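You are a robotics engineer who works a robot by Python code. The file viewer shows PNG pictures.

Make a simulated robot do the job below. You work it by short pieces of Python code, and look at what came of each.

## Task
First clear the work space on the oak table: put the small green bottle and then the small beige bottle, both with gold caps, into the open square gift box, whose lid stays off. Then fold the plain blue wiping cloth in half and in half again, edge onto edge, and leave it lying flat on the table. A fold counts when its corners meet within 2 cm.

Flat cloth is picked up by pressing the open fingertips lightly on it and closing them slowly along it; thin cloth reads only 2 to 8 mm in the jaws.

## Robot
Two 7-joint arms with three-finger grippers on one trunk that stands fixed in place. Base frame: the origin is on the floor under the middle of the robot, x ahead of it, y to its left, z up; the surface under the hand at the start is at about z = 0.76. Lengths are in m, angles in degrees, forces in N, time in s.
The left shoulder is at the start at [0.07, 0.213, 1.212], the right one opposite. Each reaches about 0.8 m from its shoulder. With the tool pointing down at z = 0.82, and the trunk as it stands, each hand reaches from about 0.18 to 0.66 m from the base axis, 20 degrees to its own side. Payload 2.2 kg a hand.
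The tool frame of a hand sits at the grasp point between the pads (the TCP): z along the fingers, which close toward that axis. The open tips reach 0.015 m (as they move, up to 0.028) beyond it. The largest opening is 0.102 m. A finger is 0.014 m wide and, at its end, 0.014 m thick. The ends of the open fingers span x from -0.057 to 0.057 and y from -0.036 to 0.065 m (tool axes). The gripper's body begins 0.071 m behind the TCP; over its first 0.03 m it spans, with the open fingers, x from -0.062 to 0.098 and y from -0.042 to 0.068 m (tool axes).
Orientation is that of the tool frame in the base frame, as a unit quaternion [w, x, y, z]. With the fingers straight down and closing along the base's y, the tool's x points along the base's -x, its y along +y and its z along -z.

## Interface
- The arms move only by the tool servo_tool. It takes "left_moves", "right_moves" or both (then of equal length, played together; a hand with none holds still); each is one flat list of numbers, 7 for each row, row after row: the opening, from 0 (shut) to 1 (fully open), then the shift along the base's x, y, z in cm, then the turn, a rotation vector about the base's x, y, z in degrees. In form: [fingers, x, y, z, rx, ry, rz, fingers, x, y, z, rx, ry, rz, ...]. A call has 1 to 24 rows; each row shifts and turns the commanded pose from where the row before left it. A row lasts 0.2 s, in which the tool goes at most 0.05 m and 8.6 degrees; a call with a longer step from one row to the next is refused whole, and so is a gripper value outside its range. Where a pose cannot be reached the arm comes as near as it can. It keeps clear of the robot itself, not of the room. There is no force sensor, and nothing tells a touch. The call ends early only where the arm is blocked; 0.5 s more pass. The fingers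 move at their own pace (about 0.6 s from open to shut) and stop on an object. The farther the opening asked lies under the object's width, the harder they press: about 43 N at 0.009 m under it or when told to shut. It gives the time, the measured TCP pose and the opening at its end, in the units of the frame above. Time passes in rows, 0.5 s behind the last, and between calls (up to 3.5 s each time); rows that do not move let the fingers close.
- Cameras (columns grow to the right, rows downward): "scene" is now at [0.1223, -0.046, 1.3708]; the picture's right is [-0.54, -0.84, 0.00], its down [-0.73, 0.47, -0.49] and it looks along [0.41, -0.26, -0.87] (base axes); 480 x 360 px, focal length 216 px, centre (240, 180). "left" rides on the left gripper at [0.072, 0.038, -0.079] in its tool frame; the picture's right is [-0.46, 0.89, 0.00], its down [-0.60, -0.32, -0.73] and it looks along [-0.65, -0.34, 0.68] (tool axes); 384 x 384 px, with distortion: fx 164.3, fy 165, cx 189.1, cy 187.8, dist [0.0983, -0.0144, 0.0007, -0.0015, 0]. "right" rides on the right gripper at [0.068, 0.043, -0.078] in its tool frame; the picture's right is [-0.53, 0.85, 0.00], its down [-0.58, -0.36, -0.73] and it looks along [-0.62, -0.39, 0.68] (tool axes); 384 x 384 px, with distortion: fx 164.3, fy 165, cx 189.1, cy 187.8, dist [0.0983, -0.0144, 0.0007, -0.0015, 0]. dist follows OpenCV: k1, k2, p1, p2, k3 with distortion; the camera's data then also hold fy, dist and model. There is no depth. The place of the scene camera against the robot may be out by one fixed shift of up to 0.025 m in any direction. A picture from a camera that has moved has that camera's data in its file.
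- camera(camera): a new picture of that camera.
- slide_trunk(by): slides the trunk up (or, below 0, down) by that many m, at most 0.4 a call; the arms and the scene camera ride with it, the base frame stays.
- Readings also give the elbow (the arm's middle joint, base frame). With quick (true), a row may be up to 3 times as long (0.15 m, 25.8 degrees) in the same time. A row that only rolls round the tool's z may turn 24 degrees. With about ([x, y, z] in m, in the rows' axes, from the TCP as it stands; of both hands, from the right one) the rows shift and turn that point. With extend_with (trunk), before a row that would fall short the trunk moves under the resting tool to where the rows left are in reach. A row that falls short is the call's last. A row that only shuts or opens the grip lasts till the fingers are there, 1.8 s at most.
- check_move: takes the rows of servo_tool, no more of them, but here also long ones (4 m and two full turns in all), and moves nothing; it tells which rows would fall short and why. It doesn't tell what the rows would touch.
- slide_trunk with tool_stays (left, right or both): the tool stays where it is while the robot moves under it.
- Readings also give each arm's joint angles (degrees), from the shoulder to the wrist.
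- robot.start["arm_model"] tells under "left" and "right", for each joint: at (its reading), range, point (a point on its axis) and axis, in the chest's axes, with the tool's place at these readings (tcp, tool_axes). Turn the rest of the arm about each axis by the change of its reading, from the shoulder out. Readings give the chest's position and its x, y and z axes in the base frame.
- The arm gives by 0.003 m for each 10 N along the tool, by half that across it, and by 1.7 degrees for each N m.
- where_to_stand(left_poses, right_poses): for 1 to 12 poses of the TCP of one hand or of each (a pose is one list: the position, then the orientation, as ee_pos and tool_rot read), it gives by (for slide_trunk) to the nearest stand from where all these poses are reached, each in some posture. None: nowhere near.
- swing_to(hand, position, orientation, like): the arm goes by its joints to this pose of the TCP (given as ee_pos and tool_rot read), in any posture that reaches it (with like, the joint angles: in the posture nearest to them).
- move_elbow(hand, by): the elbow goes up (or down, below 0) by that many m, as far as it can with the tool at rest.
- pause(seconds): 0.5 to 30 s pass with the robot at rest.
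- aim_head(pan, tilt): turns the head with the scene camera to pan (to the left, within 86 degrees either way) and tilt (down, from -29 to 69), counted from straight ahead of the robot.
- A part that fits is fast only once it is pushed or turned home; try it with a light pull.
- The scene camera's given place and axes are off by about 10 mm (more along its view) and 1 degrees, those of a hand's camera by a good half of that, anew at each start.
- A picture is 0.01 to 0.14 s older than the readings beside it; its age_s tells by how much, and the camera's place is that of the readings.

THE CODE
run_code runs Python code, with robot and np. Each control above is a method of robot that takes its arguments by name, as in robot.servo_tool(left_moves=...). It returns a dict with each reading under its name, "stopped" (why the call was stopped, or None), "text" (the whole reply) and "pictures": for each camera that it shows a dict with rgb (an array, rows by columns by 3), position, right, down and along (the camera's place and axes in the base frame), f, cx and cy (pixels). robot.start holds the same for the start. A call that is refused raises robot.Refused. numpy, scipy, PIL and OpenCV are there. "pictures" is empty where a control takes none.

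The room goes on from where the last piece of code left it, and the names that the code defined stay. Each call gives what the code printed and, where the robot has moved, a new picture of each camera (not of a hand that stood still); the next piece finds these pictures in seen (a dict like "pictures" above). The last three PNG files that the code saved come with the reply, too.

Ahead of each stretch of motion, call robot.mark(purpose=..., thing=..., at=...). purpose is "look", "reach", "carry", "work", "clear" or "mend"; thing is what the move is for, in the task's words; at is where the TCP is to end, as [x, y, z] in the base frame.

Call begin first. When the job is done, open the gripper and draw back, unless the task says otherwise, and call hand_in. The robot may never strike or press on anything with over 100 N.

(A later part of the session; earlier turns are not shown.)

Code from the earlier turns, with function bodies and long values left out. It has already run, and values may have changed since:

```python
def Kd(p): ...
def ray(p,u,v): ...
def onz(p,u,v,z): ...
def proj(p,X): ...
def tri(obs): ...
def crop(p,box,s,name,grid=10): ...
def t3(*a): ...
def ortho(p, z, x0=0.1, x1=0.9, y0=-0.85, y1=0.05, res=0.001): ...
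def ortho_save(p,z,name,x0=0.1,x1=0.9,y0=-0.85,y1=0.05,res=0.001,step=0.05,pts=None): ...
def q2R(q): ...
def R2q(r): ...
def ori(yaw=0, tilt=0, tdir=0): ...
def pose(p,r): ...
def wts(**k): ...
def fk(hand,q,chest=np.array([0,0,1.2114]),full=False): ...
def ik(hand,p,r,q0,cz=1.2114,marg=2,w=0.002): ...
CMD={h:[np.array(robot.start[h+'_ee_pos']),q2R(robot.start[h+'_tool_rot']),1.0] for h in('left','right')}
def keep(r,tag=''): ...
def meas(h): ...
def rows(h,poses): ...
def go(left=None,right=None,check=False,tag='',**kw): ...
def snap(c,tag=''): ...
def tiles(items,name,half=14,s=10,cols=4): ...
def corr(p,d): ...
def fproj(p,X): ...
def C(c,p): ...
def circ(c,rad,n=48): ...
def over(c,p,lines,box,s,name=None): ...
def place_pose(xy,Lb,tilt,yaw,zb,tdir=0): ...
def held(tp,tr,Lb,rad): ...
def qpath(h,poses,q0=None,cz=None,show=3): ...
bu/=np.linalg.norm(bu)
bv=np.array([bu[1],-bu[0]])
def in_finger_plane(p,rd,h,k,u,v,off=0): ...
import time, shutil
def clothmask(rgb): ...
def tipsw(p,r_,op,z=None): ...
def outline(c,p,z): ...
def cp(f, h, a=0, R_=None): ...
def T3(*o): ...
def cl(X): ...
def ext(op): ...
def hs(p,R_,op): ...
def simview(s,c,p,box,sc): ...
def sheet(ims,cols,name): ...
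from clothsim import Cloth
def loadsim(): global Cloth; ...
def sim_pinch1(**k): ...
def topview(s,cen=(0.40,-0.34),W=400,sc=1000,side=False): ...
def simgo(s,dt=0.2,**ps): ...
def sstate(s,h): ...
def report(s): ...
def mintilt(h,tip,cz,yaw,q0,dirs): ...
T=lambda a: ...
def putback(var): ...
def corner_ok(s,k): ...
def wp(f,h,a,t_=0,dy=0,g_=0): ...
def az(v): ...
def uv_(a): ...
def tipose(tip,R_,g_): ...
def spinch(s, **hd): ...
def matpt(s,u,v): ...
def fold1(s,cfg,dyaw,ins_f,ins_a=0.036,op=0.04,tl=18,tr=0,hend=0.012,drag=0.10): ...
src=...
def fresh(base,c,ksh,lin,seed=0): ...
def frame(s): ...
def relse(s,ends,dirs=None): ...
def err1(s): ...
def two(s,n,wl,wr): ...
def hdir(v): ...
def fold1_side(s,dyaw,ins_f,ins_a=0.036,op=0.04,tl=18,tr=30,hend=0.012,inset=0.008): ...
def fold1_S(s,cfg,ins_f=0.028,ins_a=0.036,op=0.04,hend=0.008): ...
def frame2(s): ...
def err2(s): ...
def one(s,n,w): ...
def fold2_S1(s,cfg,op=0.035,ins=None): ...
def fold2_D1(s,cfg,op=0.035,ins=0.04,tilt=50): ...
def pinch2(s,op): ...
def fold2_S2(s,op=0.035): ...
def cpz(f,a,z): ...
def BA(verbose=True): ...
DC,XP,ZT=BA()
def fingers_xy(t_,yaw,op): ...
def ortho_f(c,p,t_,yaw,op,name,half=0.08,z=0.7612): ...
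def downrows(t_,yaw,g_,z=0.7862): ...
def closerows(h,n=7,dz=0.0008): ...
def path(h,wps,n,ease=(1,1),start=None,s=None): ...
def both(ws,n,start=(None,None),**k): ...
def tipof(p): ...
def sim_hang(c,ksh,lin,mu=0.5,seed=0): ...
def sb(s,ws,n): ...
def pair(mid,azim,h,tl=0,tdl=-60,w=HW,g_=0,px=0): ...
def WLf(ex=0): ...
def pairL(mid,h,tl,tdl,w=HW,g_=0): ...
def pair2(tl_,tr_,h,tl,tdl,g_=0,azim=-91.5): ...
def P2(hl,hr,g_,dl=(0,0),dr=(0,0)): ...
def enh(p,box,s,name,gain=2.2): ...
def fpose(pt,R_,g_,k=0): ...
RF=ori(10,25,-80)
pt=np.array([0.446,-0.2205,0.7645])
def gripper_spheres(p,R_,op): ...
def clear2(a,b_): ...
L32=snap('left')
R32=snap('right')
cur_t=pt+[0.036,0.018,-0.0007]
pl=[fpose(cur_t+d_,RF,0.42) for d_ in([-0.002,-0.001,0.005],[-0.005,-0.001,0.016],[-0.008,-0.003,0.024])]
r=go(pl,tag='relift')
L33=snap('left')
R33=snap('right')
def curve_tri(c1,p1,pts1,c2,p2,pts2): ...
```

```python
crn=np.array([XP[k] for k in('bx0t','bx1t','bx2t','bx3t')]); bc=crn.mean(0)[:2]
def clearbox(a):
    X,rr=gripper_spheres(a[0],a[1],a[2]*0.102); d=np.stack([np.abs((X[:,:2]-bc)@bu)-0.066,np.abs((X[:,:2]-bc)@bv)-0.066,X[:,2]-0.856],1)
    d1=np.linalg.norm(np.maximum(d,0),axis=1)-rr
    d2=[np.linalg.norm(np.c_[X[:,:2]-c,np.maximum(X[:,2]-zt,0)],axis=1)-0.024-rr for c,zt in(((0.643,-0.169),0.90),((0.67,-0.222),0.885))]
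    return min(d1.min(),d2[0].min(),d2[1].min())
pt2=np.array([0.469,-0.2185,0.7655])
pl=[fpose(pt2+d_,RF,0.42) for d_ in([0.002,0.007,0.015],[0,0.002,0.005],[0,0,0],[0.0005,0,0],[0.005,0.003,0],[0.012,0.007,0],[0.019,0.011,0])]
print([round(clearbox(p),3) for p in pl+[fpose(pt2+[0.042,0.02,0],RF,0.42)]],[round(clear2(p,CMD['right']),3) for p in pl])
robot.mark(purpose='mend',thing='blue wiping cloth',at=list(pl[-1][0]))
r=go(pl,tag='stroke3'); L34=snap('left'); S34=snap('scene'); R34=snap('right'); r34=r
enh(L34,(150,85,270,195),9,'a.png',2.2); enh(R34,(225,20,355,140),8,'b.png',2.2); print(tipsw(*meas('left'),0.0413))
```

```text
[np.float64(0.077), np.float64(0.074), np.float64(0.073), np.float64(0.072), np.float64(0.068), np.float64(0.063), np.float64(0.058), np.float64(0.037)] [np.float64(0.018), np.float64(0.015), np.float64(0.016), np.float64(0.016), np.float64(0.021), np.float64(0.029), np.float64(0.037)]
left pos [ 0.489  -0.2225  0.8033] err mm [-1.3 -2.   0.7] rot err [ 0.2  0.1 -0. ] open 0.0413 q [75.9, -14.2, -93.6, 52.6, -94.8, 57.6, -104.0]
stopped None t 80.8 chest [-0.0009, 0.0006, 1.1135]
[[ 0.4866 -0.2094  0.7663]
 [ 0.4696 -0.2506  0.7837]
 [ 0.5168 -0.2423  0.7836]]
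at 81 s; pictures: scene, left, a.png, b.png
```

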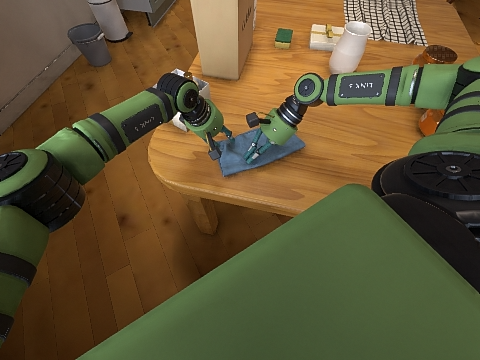

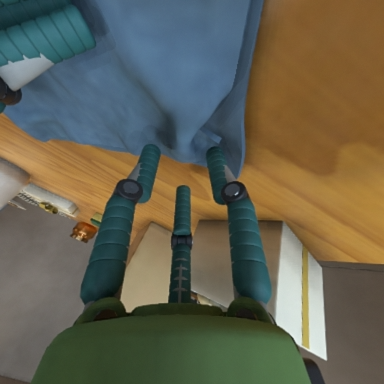

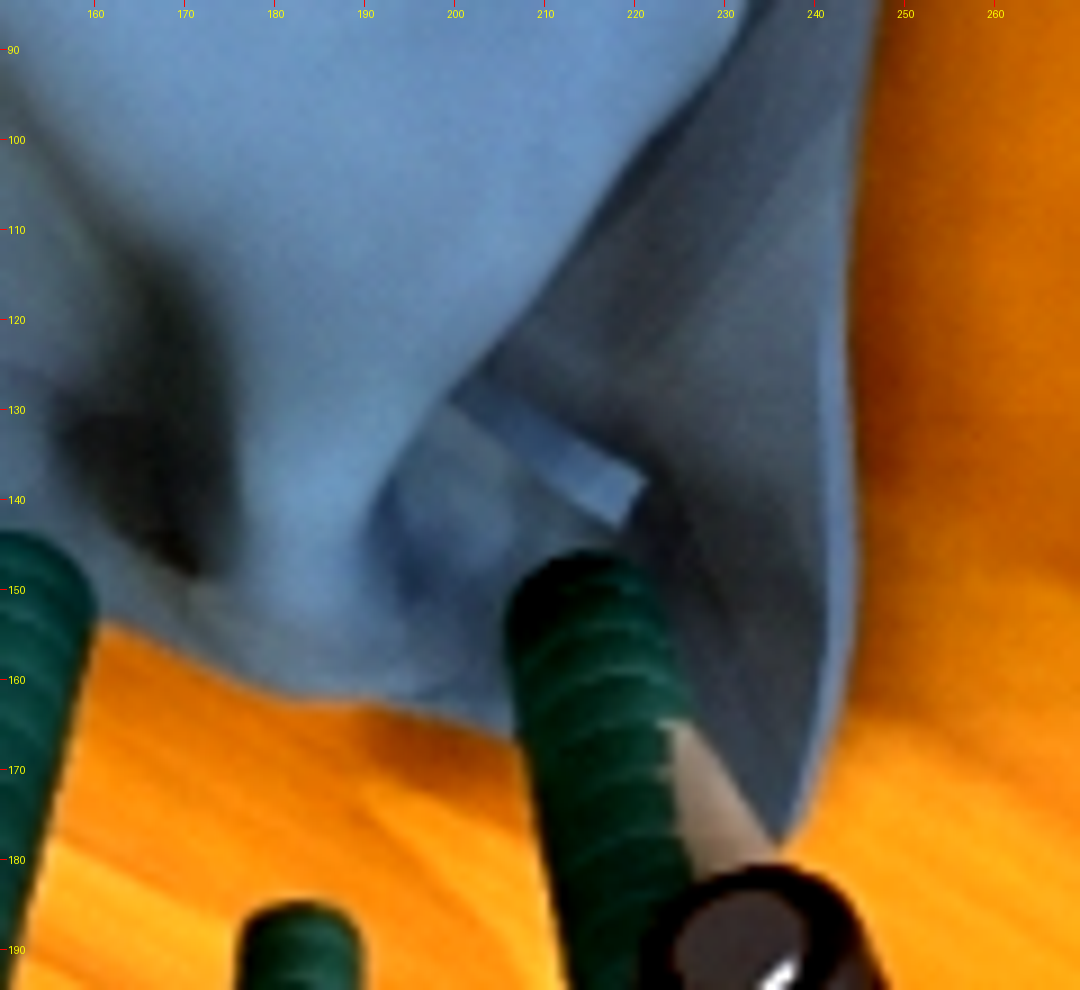

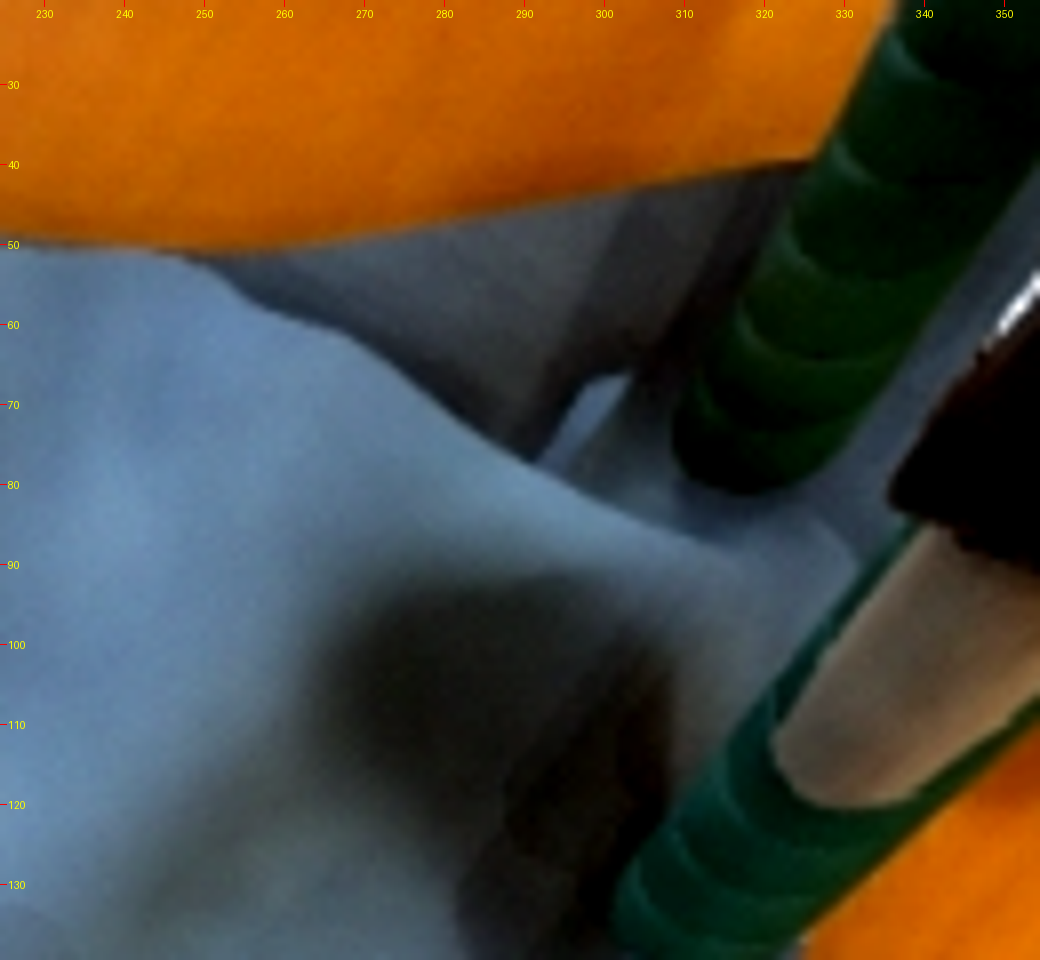

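```python
pl=[fpose(pt2+d_,RF,0.42) for d_ in([0.023,0.013,0.0004],[0.028,0.0155,0.0006],[0.032,0.0175,0.0007])]
robot.mark(purpose='mend',thing='blue wiping cloth',at=list(pl[-1][0]))
r=go(pl,tag='stroke4'); L35=snap('left'); S35=snap('scene'); R35=snap('right'); r35=r
enh(L35,(150,85,270,195),9,'a.png',2.2); enh(R35,(225,10,375,140),7,'b.png',2.2); print(tipsw(*meas('left'),0.0413))
```

```text
left pos [ 0.5038 -0.2141  0.8034] err mm [ 0.5 -0.1  0.1] rot err [ 0.3  0.1 -0. ] open 0.0413 q [75.8, -14.4, -92.7, 49.2, -93.5, 58.0, -107.8]
stopped None t 81.9 chest [-0.0008, 0.0008, 1.1135]
[[ 0.5014 -0.2009  0.7664]
 [ 0.4844 -0.2421  0.7838]
 [ 0.5316 -0.2338  0.7837]]
at 82 s; pictures: scene, left, a.png, b.png
```

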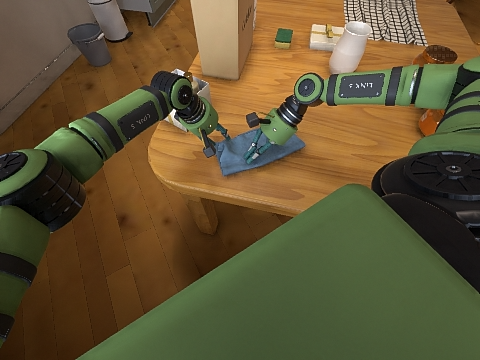

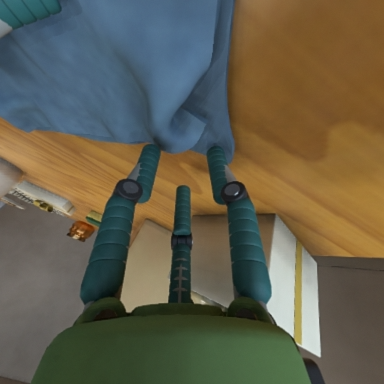

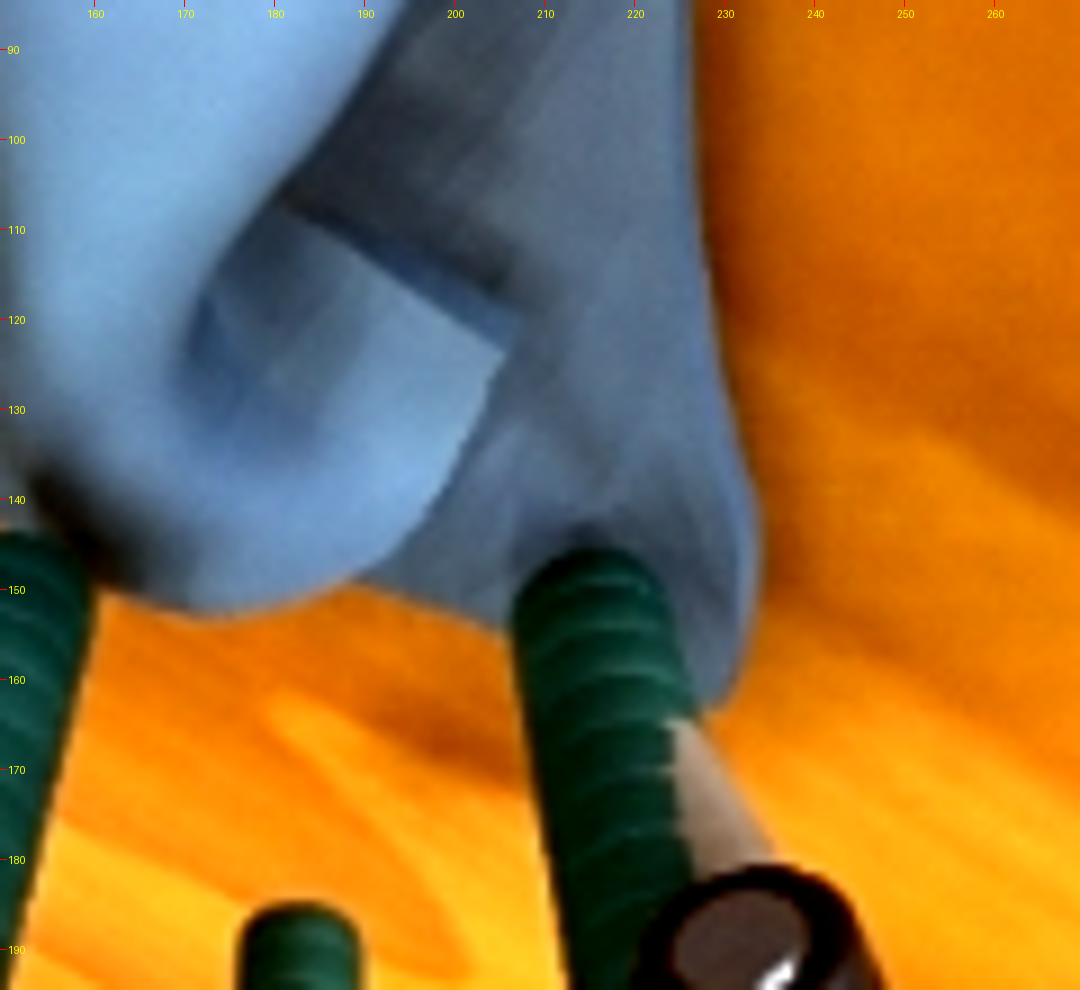

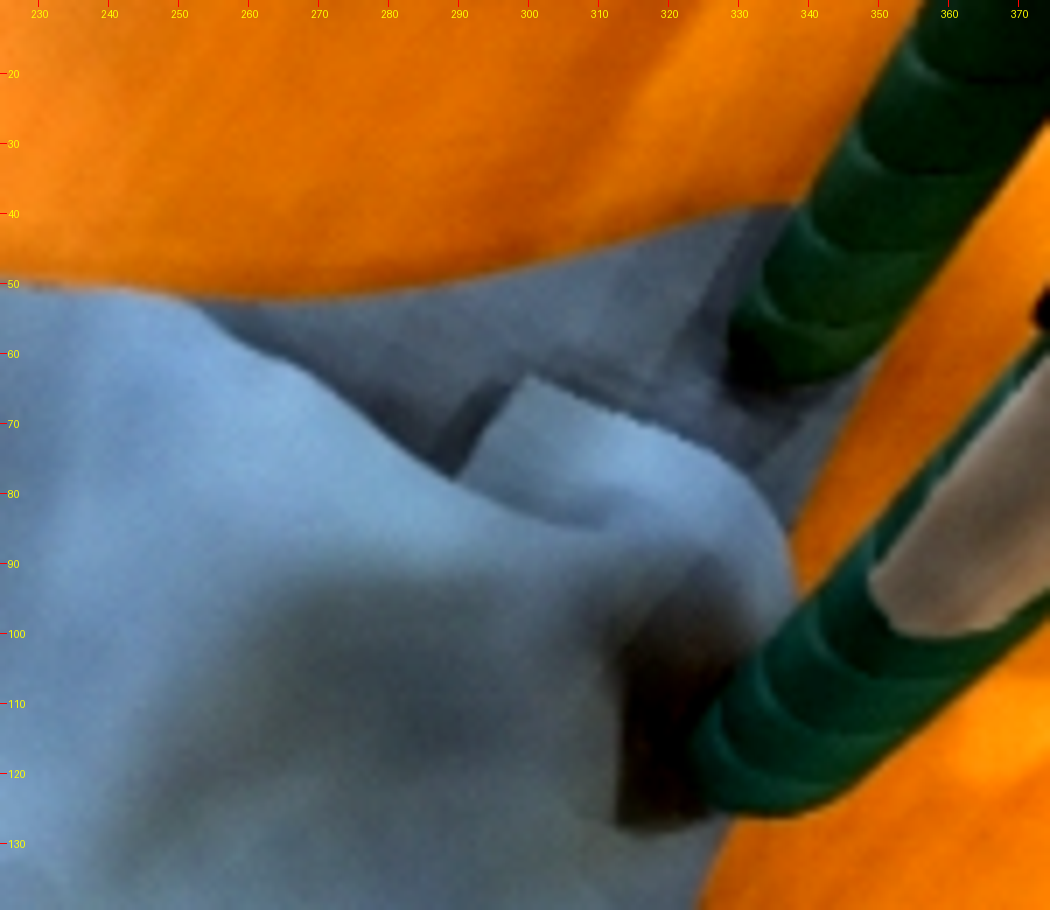

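```python
def make_strip(c=0.014,ksh=0.1,lin=1,mu=0.4,muc=1.0,th=0.0042,N=19,seed=0,x0=0.497,y0=-0.187,ang=-93):
    g_=uv_(ang); f_=uv_(ang-90); O=np.array([x0,y0,0.7595])
    s=Cloth([O,O+0.26*g_,O+0.26*g_+0.26*f_,O+0.26*f_],0.7595,N=N,c=c,ksh=ksh,mu=mu,muc=muc,th=th,seed=seed); s.lin=lin
    rr=0.006; v=s.uv[:,1]*0.26; u=s.uv[:,0]*0.26; Lh=(0.26-np.pi*rr)/2
    th_=np.clip((v-Lh)/rr,0,np.pi); f=np.where(v<Lh,v,np.where(v>0.26-Lh,0.26-v,Lh+rr*np.sin(th_))); z=rr*(1+np.cos(th_))
    s.x=O+u[:,None]*g_+f[:,None]*f_+z[:,None]*[0,0,1]; s.pin={}; s.run(0.5); return s
def grabpts(s,h,uvs):
    UV=s.Sm@s.uv*s.L; X=s.Sm@s.x; ids=[int(np.argmin(np.linalg.norm(UV-q,axis=1))) for q in uvs]; tp=s.tips(s.hands[h]); R_=s.hands[h][1]
    s.att[h]=(s.Sm[ids],np.zeros(len(ids),int),(X[ids]-tp[0])@R_,s.Sm[ids].T.tocsr()); s.pin[h]=None
def rumple(s):
    s=s.copy(); A_=s.corners()[0].copy(); up=np.array([0,0,0.5])
    s.hands={'v':hs(A_+up,ori(0),0.01)}; grabpts(s,'v',[(0,0),(0.0144,0),(0,0.0144)])
    # lift a ridge behind the tip, then swing the tip back and in
    s.hands['w']=hs(A_+up,ori(0),0.01); grabpts(s,'w',[(0.036,0.036)])
    for k,(d,yw,dw) in enumerate([((-0.012,-0.006,0.002),15,(0.001,0.001,0.014)),((-0.028,-0.012,0.002),40,(0.002,0.002,0.02)),((-0.042,-0.015,0.001),65,(0.003,0.004,0.021))]):
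        R_=ori(yw); s.run(0.25,v=hs(A_+up+d+ori(0).apply([0,0.012,0])-R_.apply([0,0.012,0]),R_,0.01),w=hs(A_+up+dw,ori(0),0.01))
    s.release('w'); s.run(0.2); s.release('v'); s.hands={}; s.run(0.6); return s
t=time.time(); RU={}; ims=[]
for k in((0.014,0.1,1),(0.011,0.1,1),(0.014,0.1,0),(0.011,0.03,1)):
    s0=make_strip(*k); s=rumple(s0); RU[k]=s; print(k,'crease h',(s0.x[:,2].max()-s0.z0).round(4),s.corners()[[0,3]].ravel(),(s.x[:,2].max()).round(3),round(time.time()-t))
    ims+=[simview(s,'left',L33,(120,20,290,180),2),topview(s,(0.45,-0.23),W=340,sc=2000)]
sheet(ims+[crop(L33,(120,20,290,180),2,'c.png',0)],4,'c.png')
```

```text
(0.014, 0.1, 1) crease h 0.0049 [ 0.4697 -0.1975  0.7637  0.4971 -0.1871  0.7595] 0.79 3
(0.011, 0.1, 1) crease h 0.0057 [ 0.4697 -0.1979  0.7637  0.4975 -0.1871  0.7595] 0.789 7
(0.014, 0.1, 0) crease h 0.0042 [ 0.4696 -0.1972  0.7636  0.4982 -0.1872  0.7595] 0.79 10
(0.011, 0.03, 1) crease h 0.0059 [ 0.4666 -0.1959  0.7637  0.4972 -0.1872  0.7595] 0.785 14
at 82 s; pictures: c.png
```

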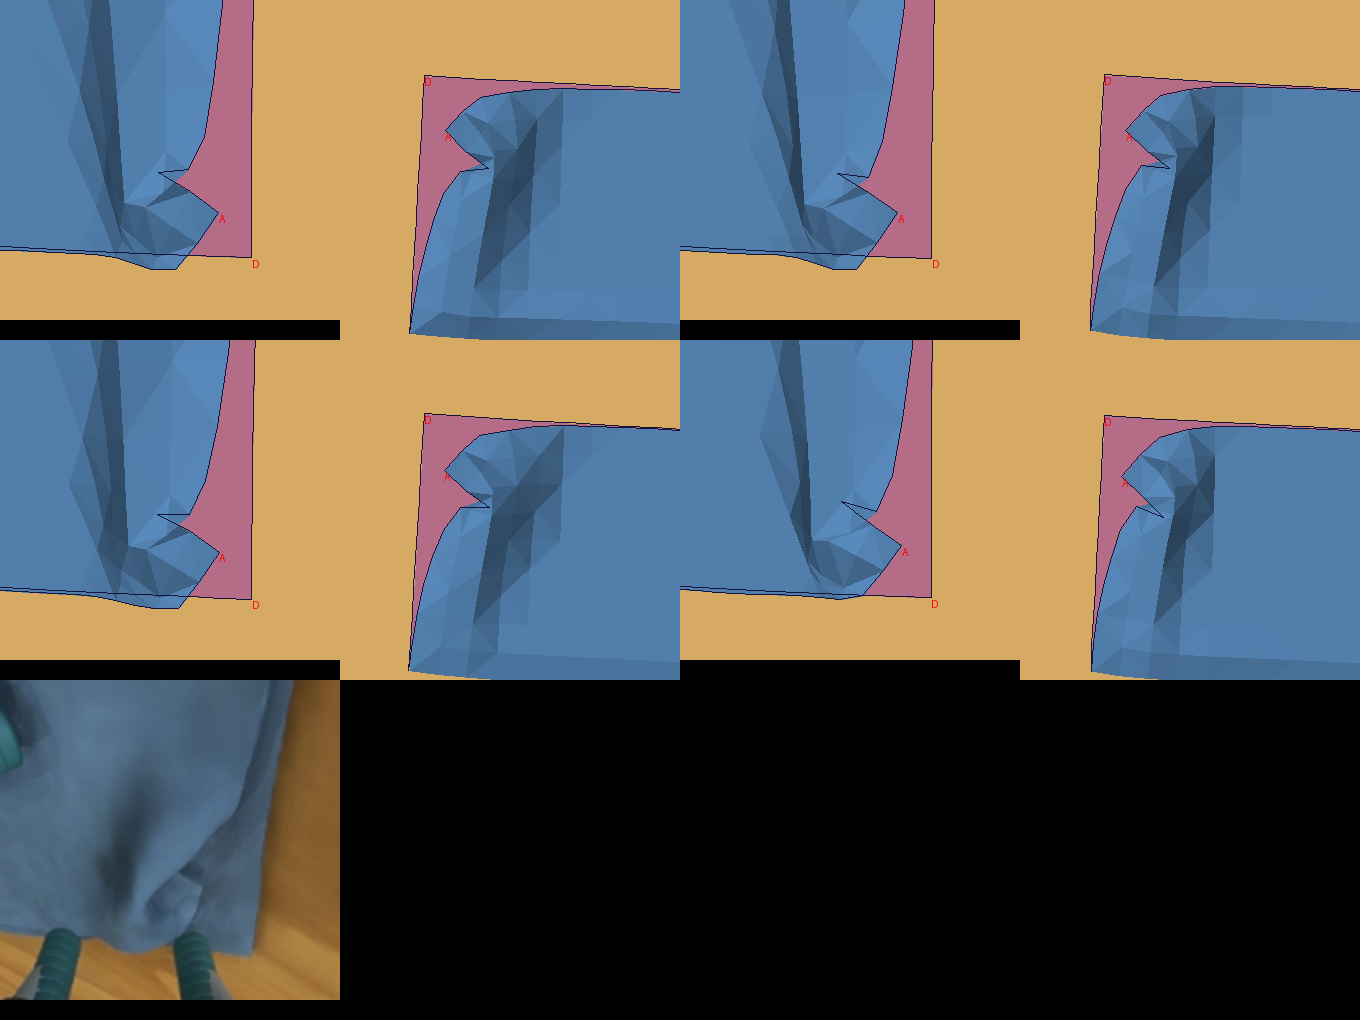

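```python
import inspect
print({h:(np.round(CMD[h][0],4),CMD[h][2]) for h in CMD})
ps=snap('scene'); pl=snap('left'); pr=snap('right')
from PIL import Image
Image.fromarray(ps['rgb']).resize((960,720),Image.LANCZOS).save('s.png')
Image.fromarray(pl['rgb']).resize((900,900),Image.LANCZOS).save('l.png')
Image.fromarray(pr['rgb']).resize((900,900),Image.LANCZOS).save('r.png')
```

```text
{'left': (array([ 0.5033, -0.214 ,  0.8033]), 0.42), 'right': (array([ 0.3928, -0.267 ,  0.7906]), 0.08)}
at 82 s; pictures: s.png, l.png, r.png
```

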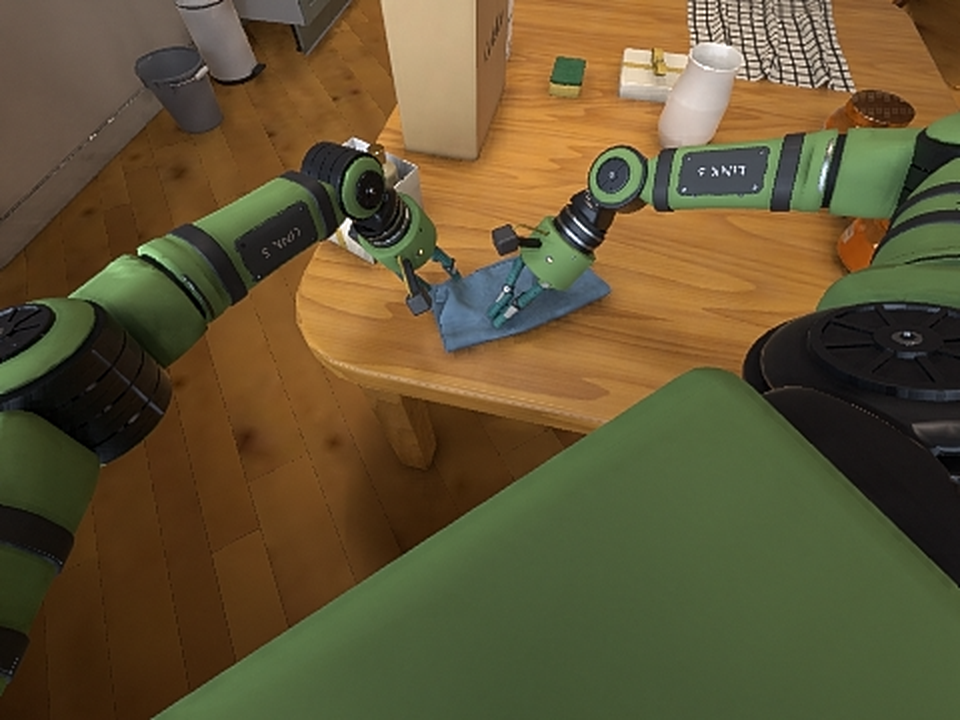

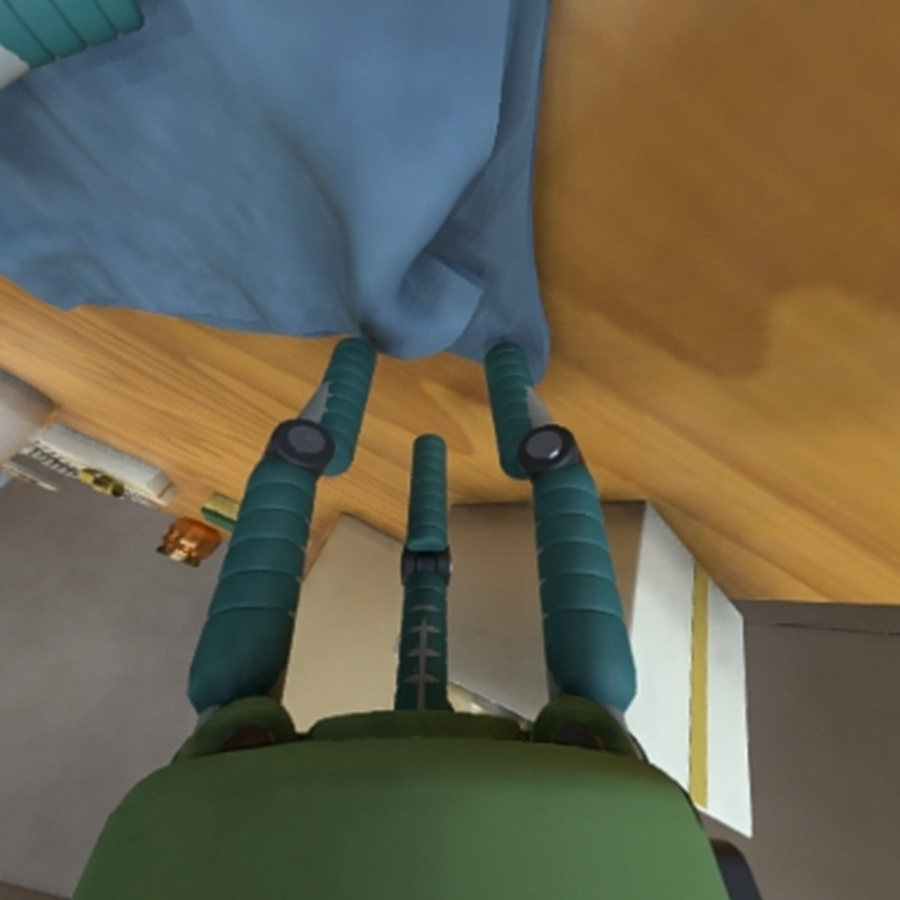

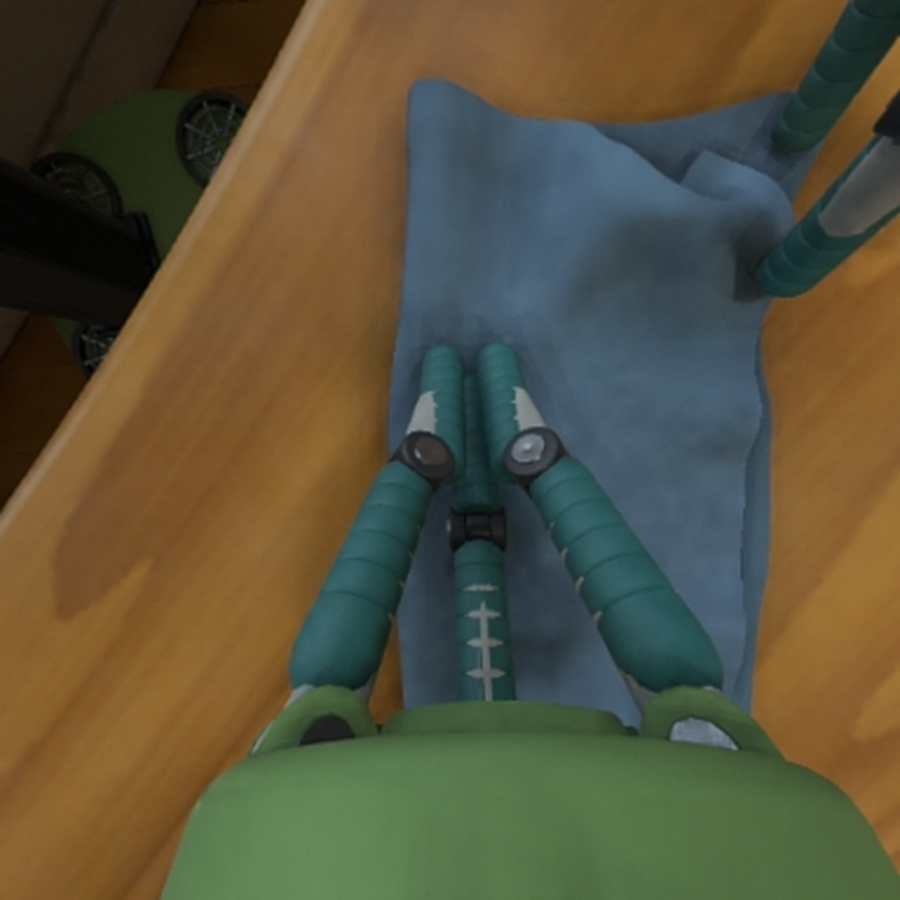

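```python
enh(pl,(120,70,260,190),7,'l.png')
enh(pr,(230,20,370,150),7,'r.png')
enh(ps,(200,120,270,185),13,'s.png')
```

```text
at 82 s; pictures: l.png, r.png, s.png
```

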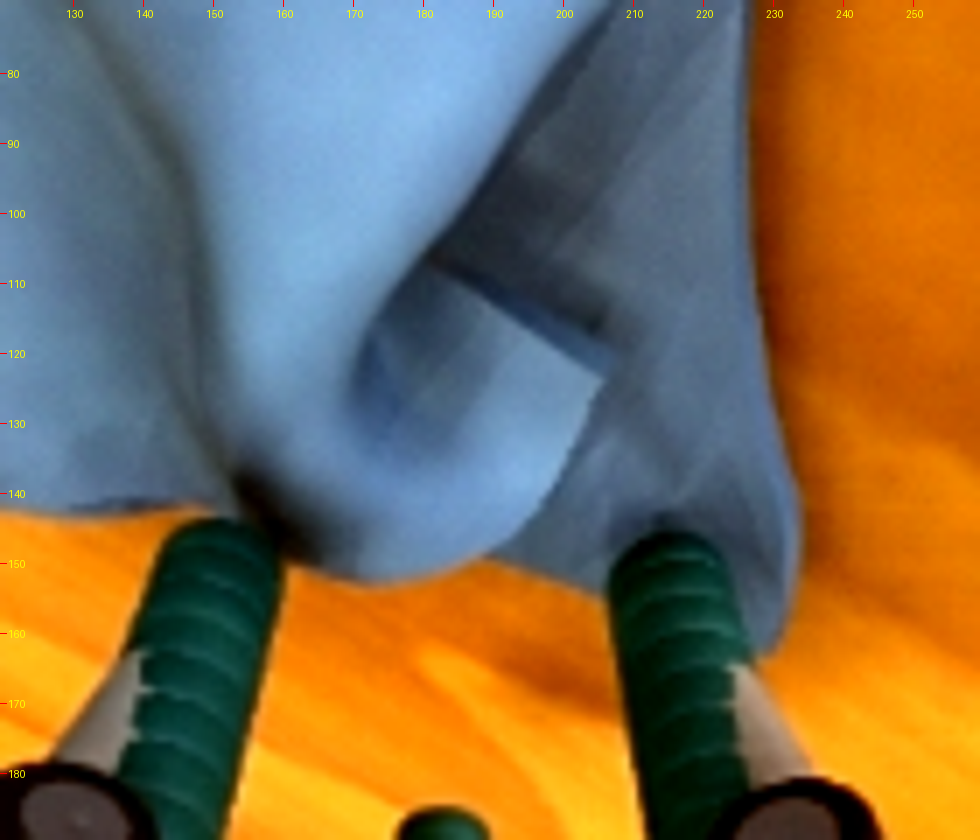

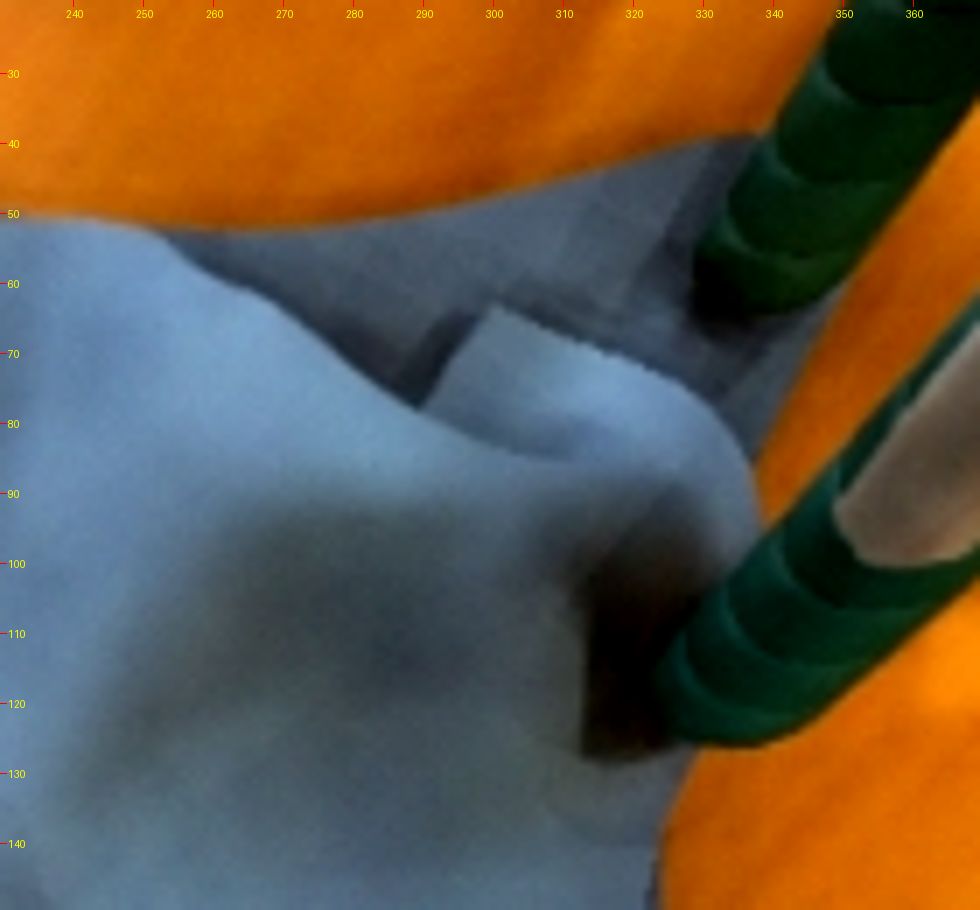

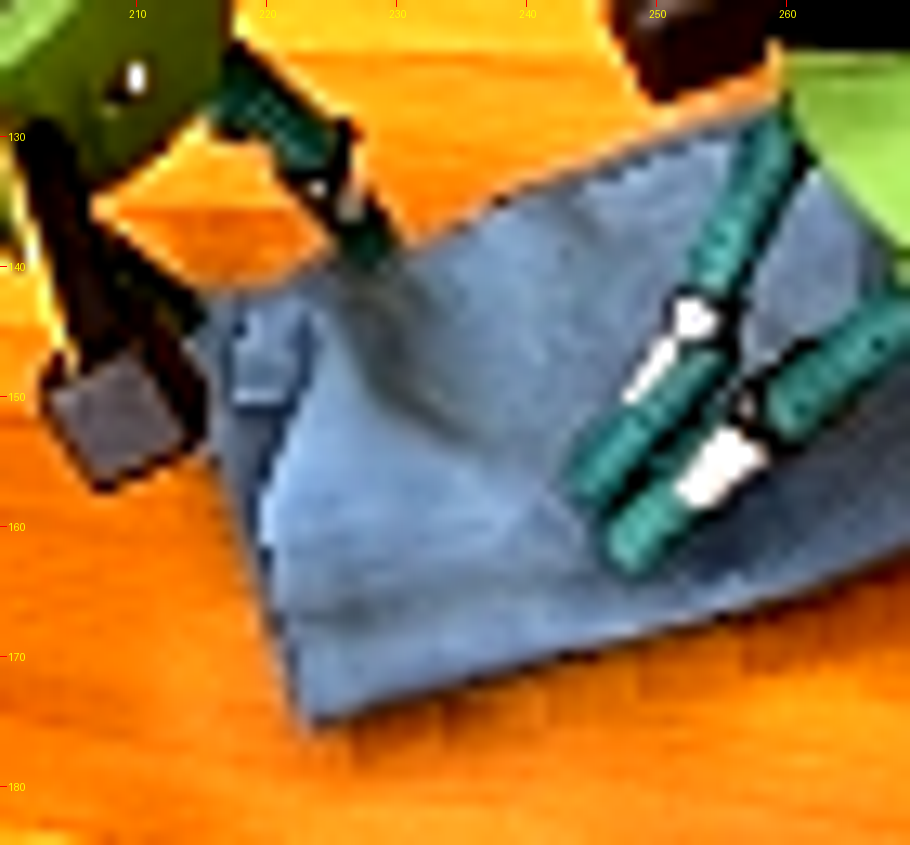

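```python
print(T3(('left',pl,206,123),('right',pr,300,63)))
try:
    print(np.round(curve_tri('left',pl,[(206,123),(201,134),(196,143),(189,149),(180,152),(171,153),(162,150),(155,144)],'right',pr,[(300,63),(310,68),(320,72),(328,77),(334,84),(337,92),(337,98),(330,125),(325,135)]),4))
except Exception as e: print('E',e)
print(np.round(tipsw(CMD['left'][0],CMD['left'][1],0.42*0.102),4))
ortho_save(C('left',pl),0.771,'l.png',0.36,0.56,-0.32,-0.14,0.0002,0.02)
ortho_save(C('right',pr),0.771,'r.png',0.36,0.56,-0.32,-0.14,0.0002,0.02)
ims=[topview(RU[k],cen=(0.45,-0.23),W=450,sc=2500) for k in RU]
sheet(ims,2,'s.png')
for k in RU: print(k,RU[k].corners().round(3), RU[k].hands.keys())
```

```text
(array([ 0.4734, -0.1975,  0.7706]), [0.0009, 0.0009])
(206, 123) [303.3  64.7] (array([ 0.4756, -0.1986,  0.769 ]), [0.0, 0.0])
(201, 134) [315.8  70.3] (array([ 0.4833, -0.2042,  0.7696]), [0.0, 0.0])
(196, 143) [328.  77.] (array([ 0.4906, -0.2104,  0.7701]), [0.0, 0.0])
(189, 149) [336.5  90.7] (array([ 0.4977, -0.2199,  0.7683]), [0.0003, 0.0003])
(180, 152) [336.6  91. ] (array([ 0.492 , -0.2223,  0.777 ]), [0.0011, 0.0011])
(171, 153) [337.  92.] (array([ 0.4868, -0.2248,  0.7838]), [0.0011, 0.0011])
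(162, 150) [335.6  88.3] (array([ 0.4791, -0.2249,  0.7909]), [0.0, 0.0])
(155, 144) [324.7  74.9] (array([ 0.4674, -0.2191,  0.7988]), [0.0, 0.0])
[[ 0.4756 -0.1986  0.769 ]
 [ 0.4833 -0.2042  0.7696]
 [ 0.4906 -0.2104  0.7701]
 [ 0.4977 -0.2199  0.7683]
 [ 0.492  -0.2223  0.777 ]
 [ 0.4868 -0.2248  0.7838]
 [ 0.4791 -0.2249  0.7909]
 [ 0.4674 -0.2191  0.7988]]
[[ 0.5009 -0.2003  0.7659]
 [ 0.4834 -0.2427  0.7839]
 [ 0.5318 -0.2341  0.7839]]
(0.014, 0.1, 1) [[ 0.47  -0.198  0.764]
 [ 0.483 -0.445  0.764]
 [ 0.483 -0.447  0.76 ]
 [ 0.497 -0.187  0.76 ]] dict_keys([])
(0.011, 0.1, 1) [[ 0.47  -0.198  0.764]
 [ 0.483 -0.444  0.764]
 [ 0.483 -0.447  0.76 ]
 [ 0.498 -0.187  0.76 ]] dict_keys([])
(0.014, 0.1, 0) [[ 0.47  -0.197  0.764]
 [ 0.483 -0.445  0.764]
 [ 0.484 -0.447  0.76 ]
 [ 0.498 -0.187  0.76 ]] dict_keys([])
(0.011, 0.03, 1) [[ 0.467 -0.196  0.764]
 [ 0.482 -0.445  0.764]
 [ 0.483 -0.447  0.76 ]
 [ 0.497 -0.187  0.76 ]] dict_keys([])
at 82 s; pictures: l.png, r.png, s.png
```

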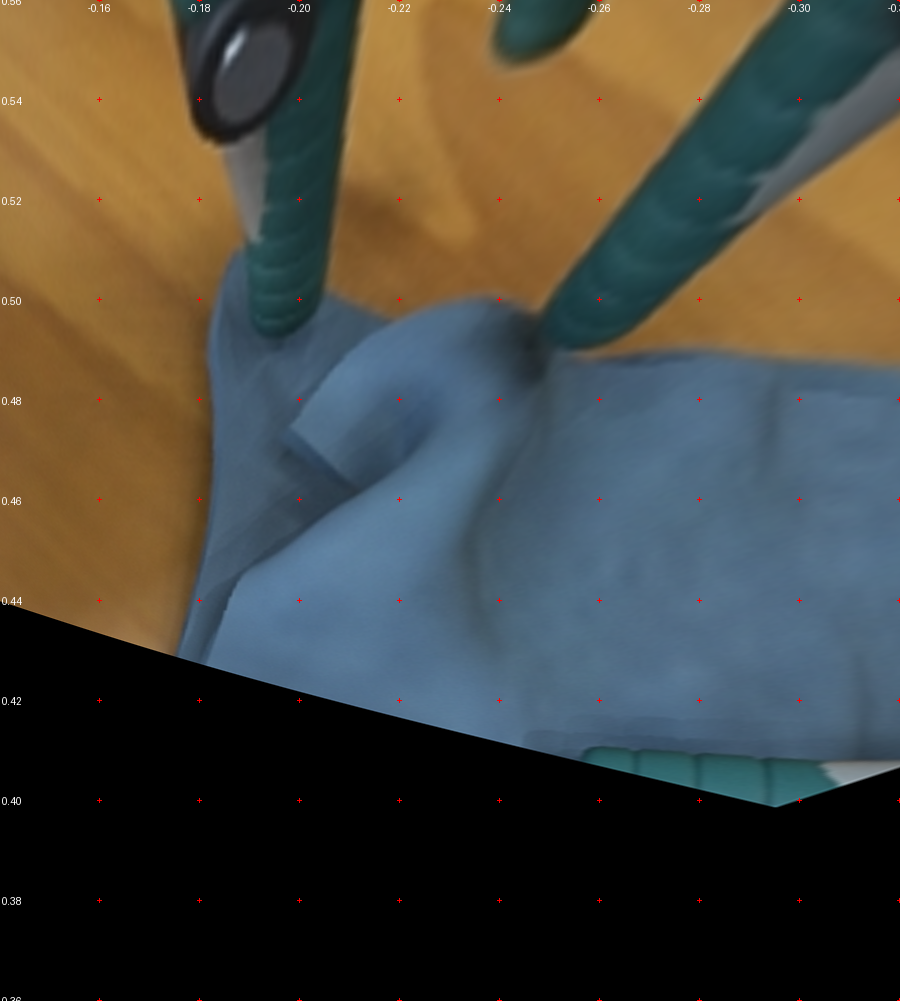

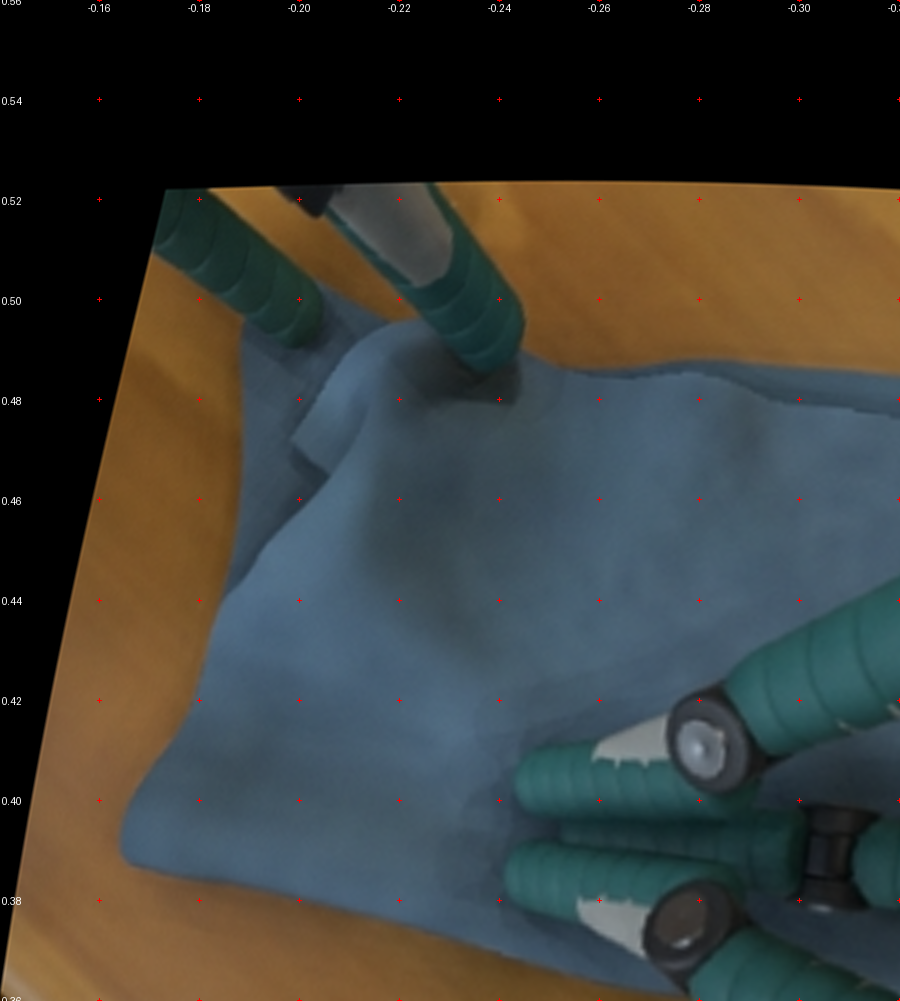

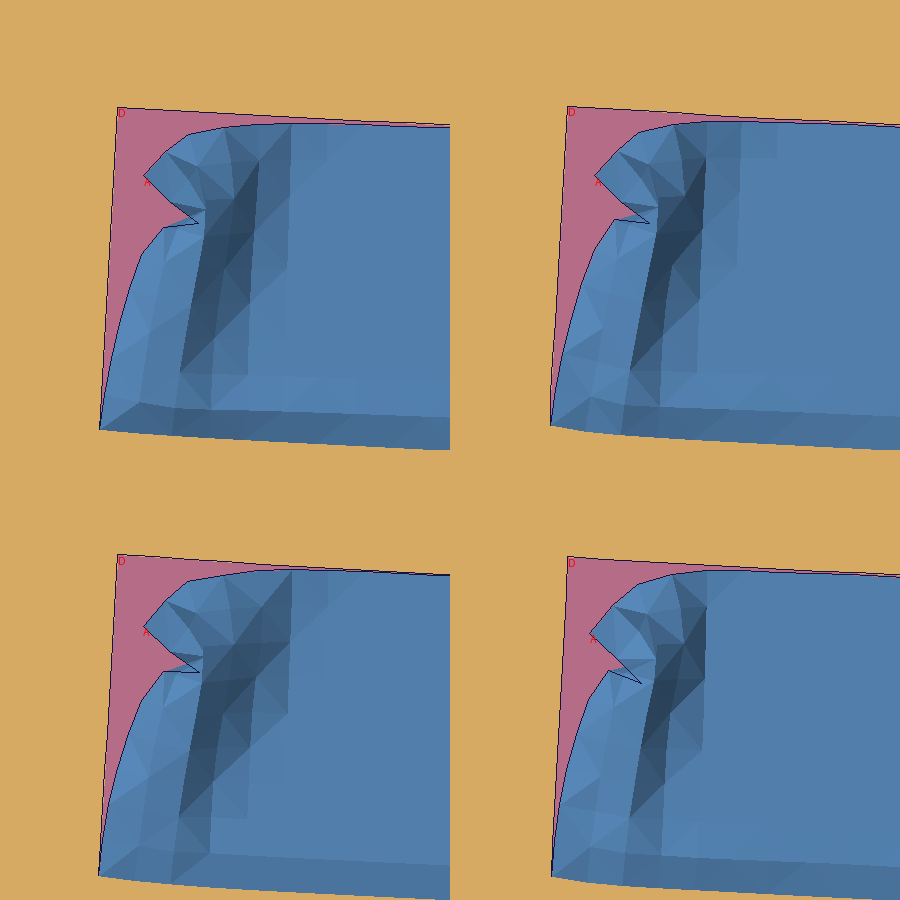

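```python
print(src[:1700]); print('....'); print(src[9000:])
import os; print(os.cpu_count())
```

```text
import numpy as np, scipy.sparse as sp, copy
from scipy.spatial import cKDTree
from PIL import Image, ImageDraw
FA=np.radians([90,-30,210])
        s.v=np.zeros((n,3));s.rho=0.3;s.m=s.rho*s.L**2/n;s.dt=5e-4;s.k=0.2*s.m/s.dt**2
        E1=np.r_[np.c_[I[:-1].ravel(),I[1:].ravel()],np.c_[I[:,:-1].ravel(),I[:,1:].ravel()]]
        E2=np.r_[np.c_[I[:-1,:-1].ravel(),I[1:,1:].ravel()],np.c_[I[1:,:-1].ravel(),I[:-1,1:].ravel()]]
        E=np.r_[E1,E2];s.ke=np.r_[np.full(len(E1),s.k),np.full(len(E2),s.k*ksh)]
        s.G=sp.csr_matrix((np.tile([-1.,1.],len(E)
....
=1)[:,None]+1e-12
        cen=x[T].mean(1);w=eye-cen;dist=np.linalg.norm(w,axis=1);sd=dot(n,w)<0;lt=np.array([0.35,0.45,0.82]);sh=0.45+0.55*np.clip(np.where(sd,-1,1)*(n@lt),0,1)
        W,H=im.size;zb=np.full((H,W),9e9);arr=np.array(im);dv=np.linalg.norm(eye-x,axis=1)
        for k in range(len(T)):
            p=uv[T[k]];x0,y0=np.maximum(np.floor(p.min(0)),0).astype(int);x1,y1=np.minimum(np.ceil(p.max(0))+1,(W,H)).astype(int)
            if x1<=x0 or y1<=y0: continue
            X,Y=np.meshgrid(np.arange(x0,x1),np.arange(y0,y1));den=(p[1,0]-p[0,0])*(p[2,1]-p[0,1])-(p[2,0]-p[0,0])*(p[1,1]-p[0,1])
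            if abs(den)<1e-6: continue
            b1=((X-p[0,0])*(p[2,1]-p[0,1])-(p[2,0]-p[0,0])*(Y-p[0,1]))/den;b2=((p[1,0]-p[0,0])*(Y-p[0,1])-(X-p[0,0])*(p[1,1]-p[0,1]))/den
            z=dv[T[k,0]]*(1-b1-b2)+dv[T[k,1]]*b1+dv[T[k,2]]*b2;m=(b1>=0)&(b2>=0)&(b1+b2<=1)&(z<zb[y0:y1,x0:x1])
            zb[y0:y1,x0:x1][m]=z[m];arr[y0:y1,x0:x1][m]=np.array(col[0 if sd[k] else 1])*sh[k]
        im.paste(Image.fromarray(arr));d=ImageDraw.Draw(im);I=s.I
        d.line([tuple(p) for p in uv[np.r_[I[:,0],I[-1,:],I[::-1,-1],I[0,::-1]]]],fill=(20,20,60))
        for nm,p in zip('ABCD',pf(s.corners())): d.text(tuple(p),nm,fill=(255,0,0))
        for h in s.hands:
            for t in s.tips(s.hands[h]): d.line([tuple(p) for p in pf(np.array([t,t-s.hands[h][1][:,2]*0.045]))],fill=(0,150,130),width=3)
        return im

2
at 82 s; pictures: none, as the robot has not moved
```

```python
import time
if 's.muf' not in src:
    src=src.replace("u*np.minimum(cc,0.4*fn/ul)","u*np.minimum(cc*3,s.muf*fn/ul)").replace("s.N=N;s.z0=z0;","s.muf=0.9;s.N=N;s.z0=z0;")
    src=src.replace("fn=np.maximum(0.006-l,0)*kc*0.25","fn=np.maximum(0.008-l,0)*kc*0.25").replace("<0.0105**2","<0.0125**2")
    loadsim()
def rumple2(s):
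    s=s.copy(); A_=s.corners()[0].copy(); up=np.array([0,0,0.5])
    s.hands={'v':hs(A_+up,ori(0),0.01)}; grabpts(s,'v',[(0,0),(0.0144,0),(0,0.0144)])
    s.hands['w']=hs(A_+up,ori(0),0.01); grabpts(s,'w',[(0.029,0.05)])
    for k,(d,yw,dw) in enumerate([((-0.012,-0.008,0.002),15,(0.001,0.0,0.014)),((-0.028,-0.016,0.002),35,(0.004,0.0,0.022)),((-0.042,-0.02,0.001),60,(0.012,-0.002,0.022))]):
        R_=ori(yw); s.run(0.25,v=hs(A_+up+d+ori(0).apply([0,0.012,0])-R_.apply([0,0.012,0]),R_,0.01),w=hs(A_+up+dw,ori(0),0.01))
    s.release('w'); s.run(0.2); s.release('v'); s.hands={}; s.run(0.6); return s
t0=time.time()
RV={}
for k in [(0.014,0.1,1),(0.011,0.03,1)]:
    RV[k]=rumple2(make_strip(c=k[0],ksh=k[1],lin=k[2]))
    print(k,RV[k].corners().round(3),RV[k].x[:,2].max().round(3),time.time()-t0)
sheet([topview(RV[k],cen=(0.45,-0.23),W=450,sc=2500) for k in RV]+[simview(RV[k],'left',pl,(110,40,260,190),3) for k in RV],2,'s.png')
```

```text
(0.014, 0.1, 1) [[ 0.491 -0.188  0.764]
 [ 0.483 -0.448  0.764]
 [ 0.484 -0.448  0.76 ]
 [ 0.494 -0.188  0.76 ]] 0.767 5.536621809005737
(0.011, 0.03, 1) [[ 0.495 -0.187  0.764]
 [ 0.482 -0.447  0.764]
 [ 0.483 -0.447  0.76 ]
 [ 0.496 -0.188  0.76 ]] 0.765 9.732153415679932
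at 82 s; pictures: s.png
```

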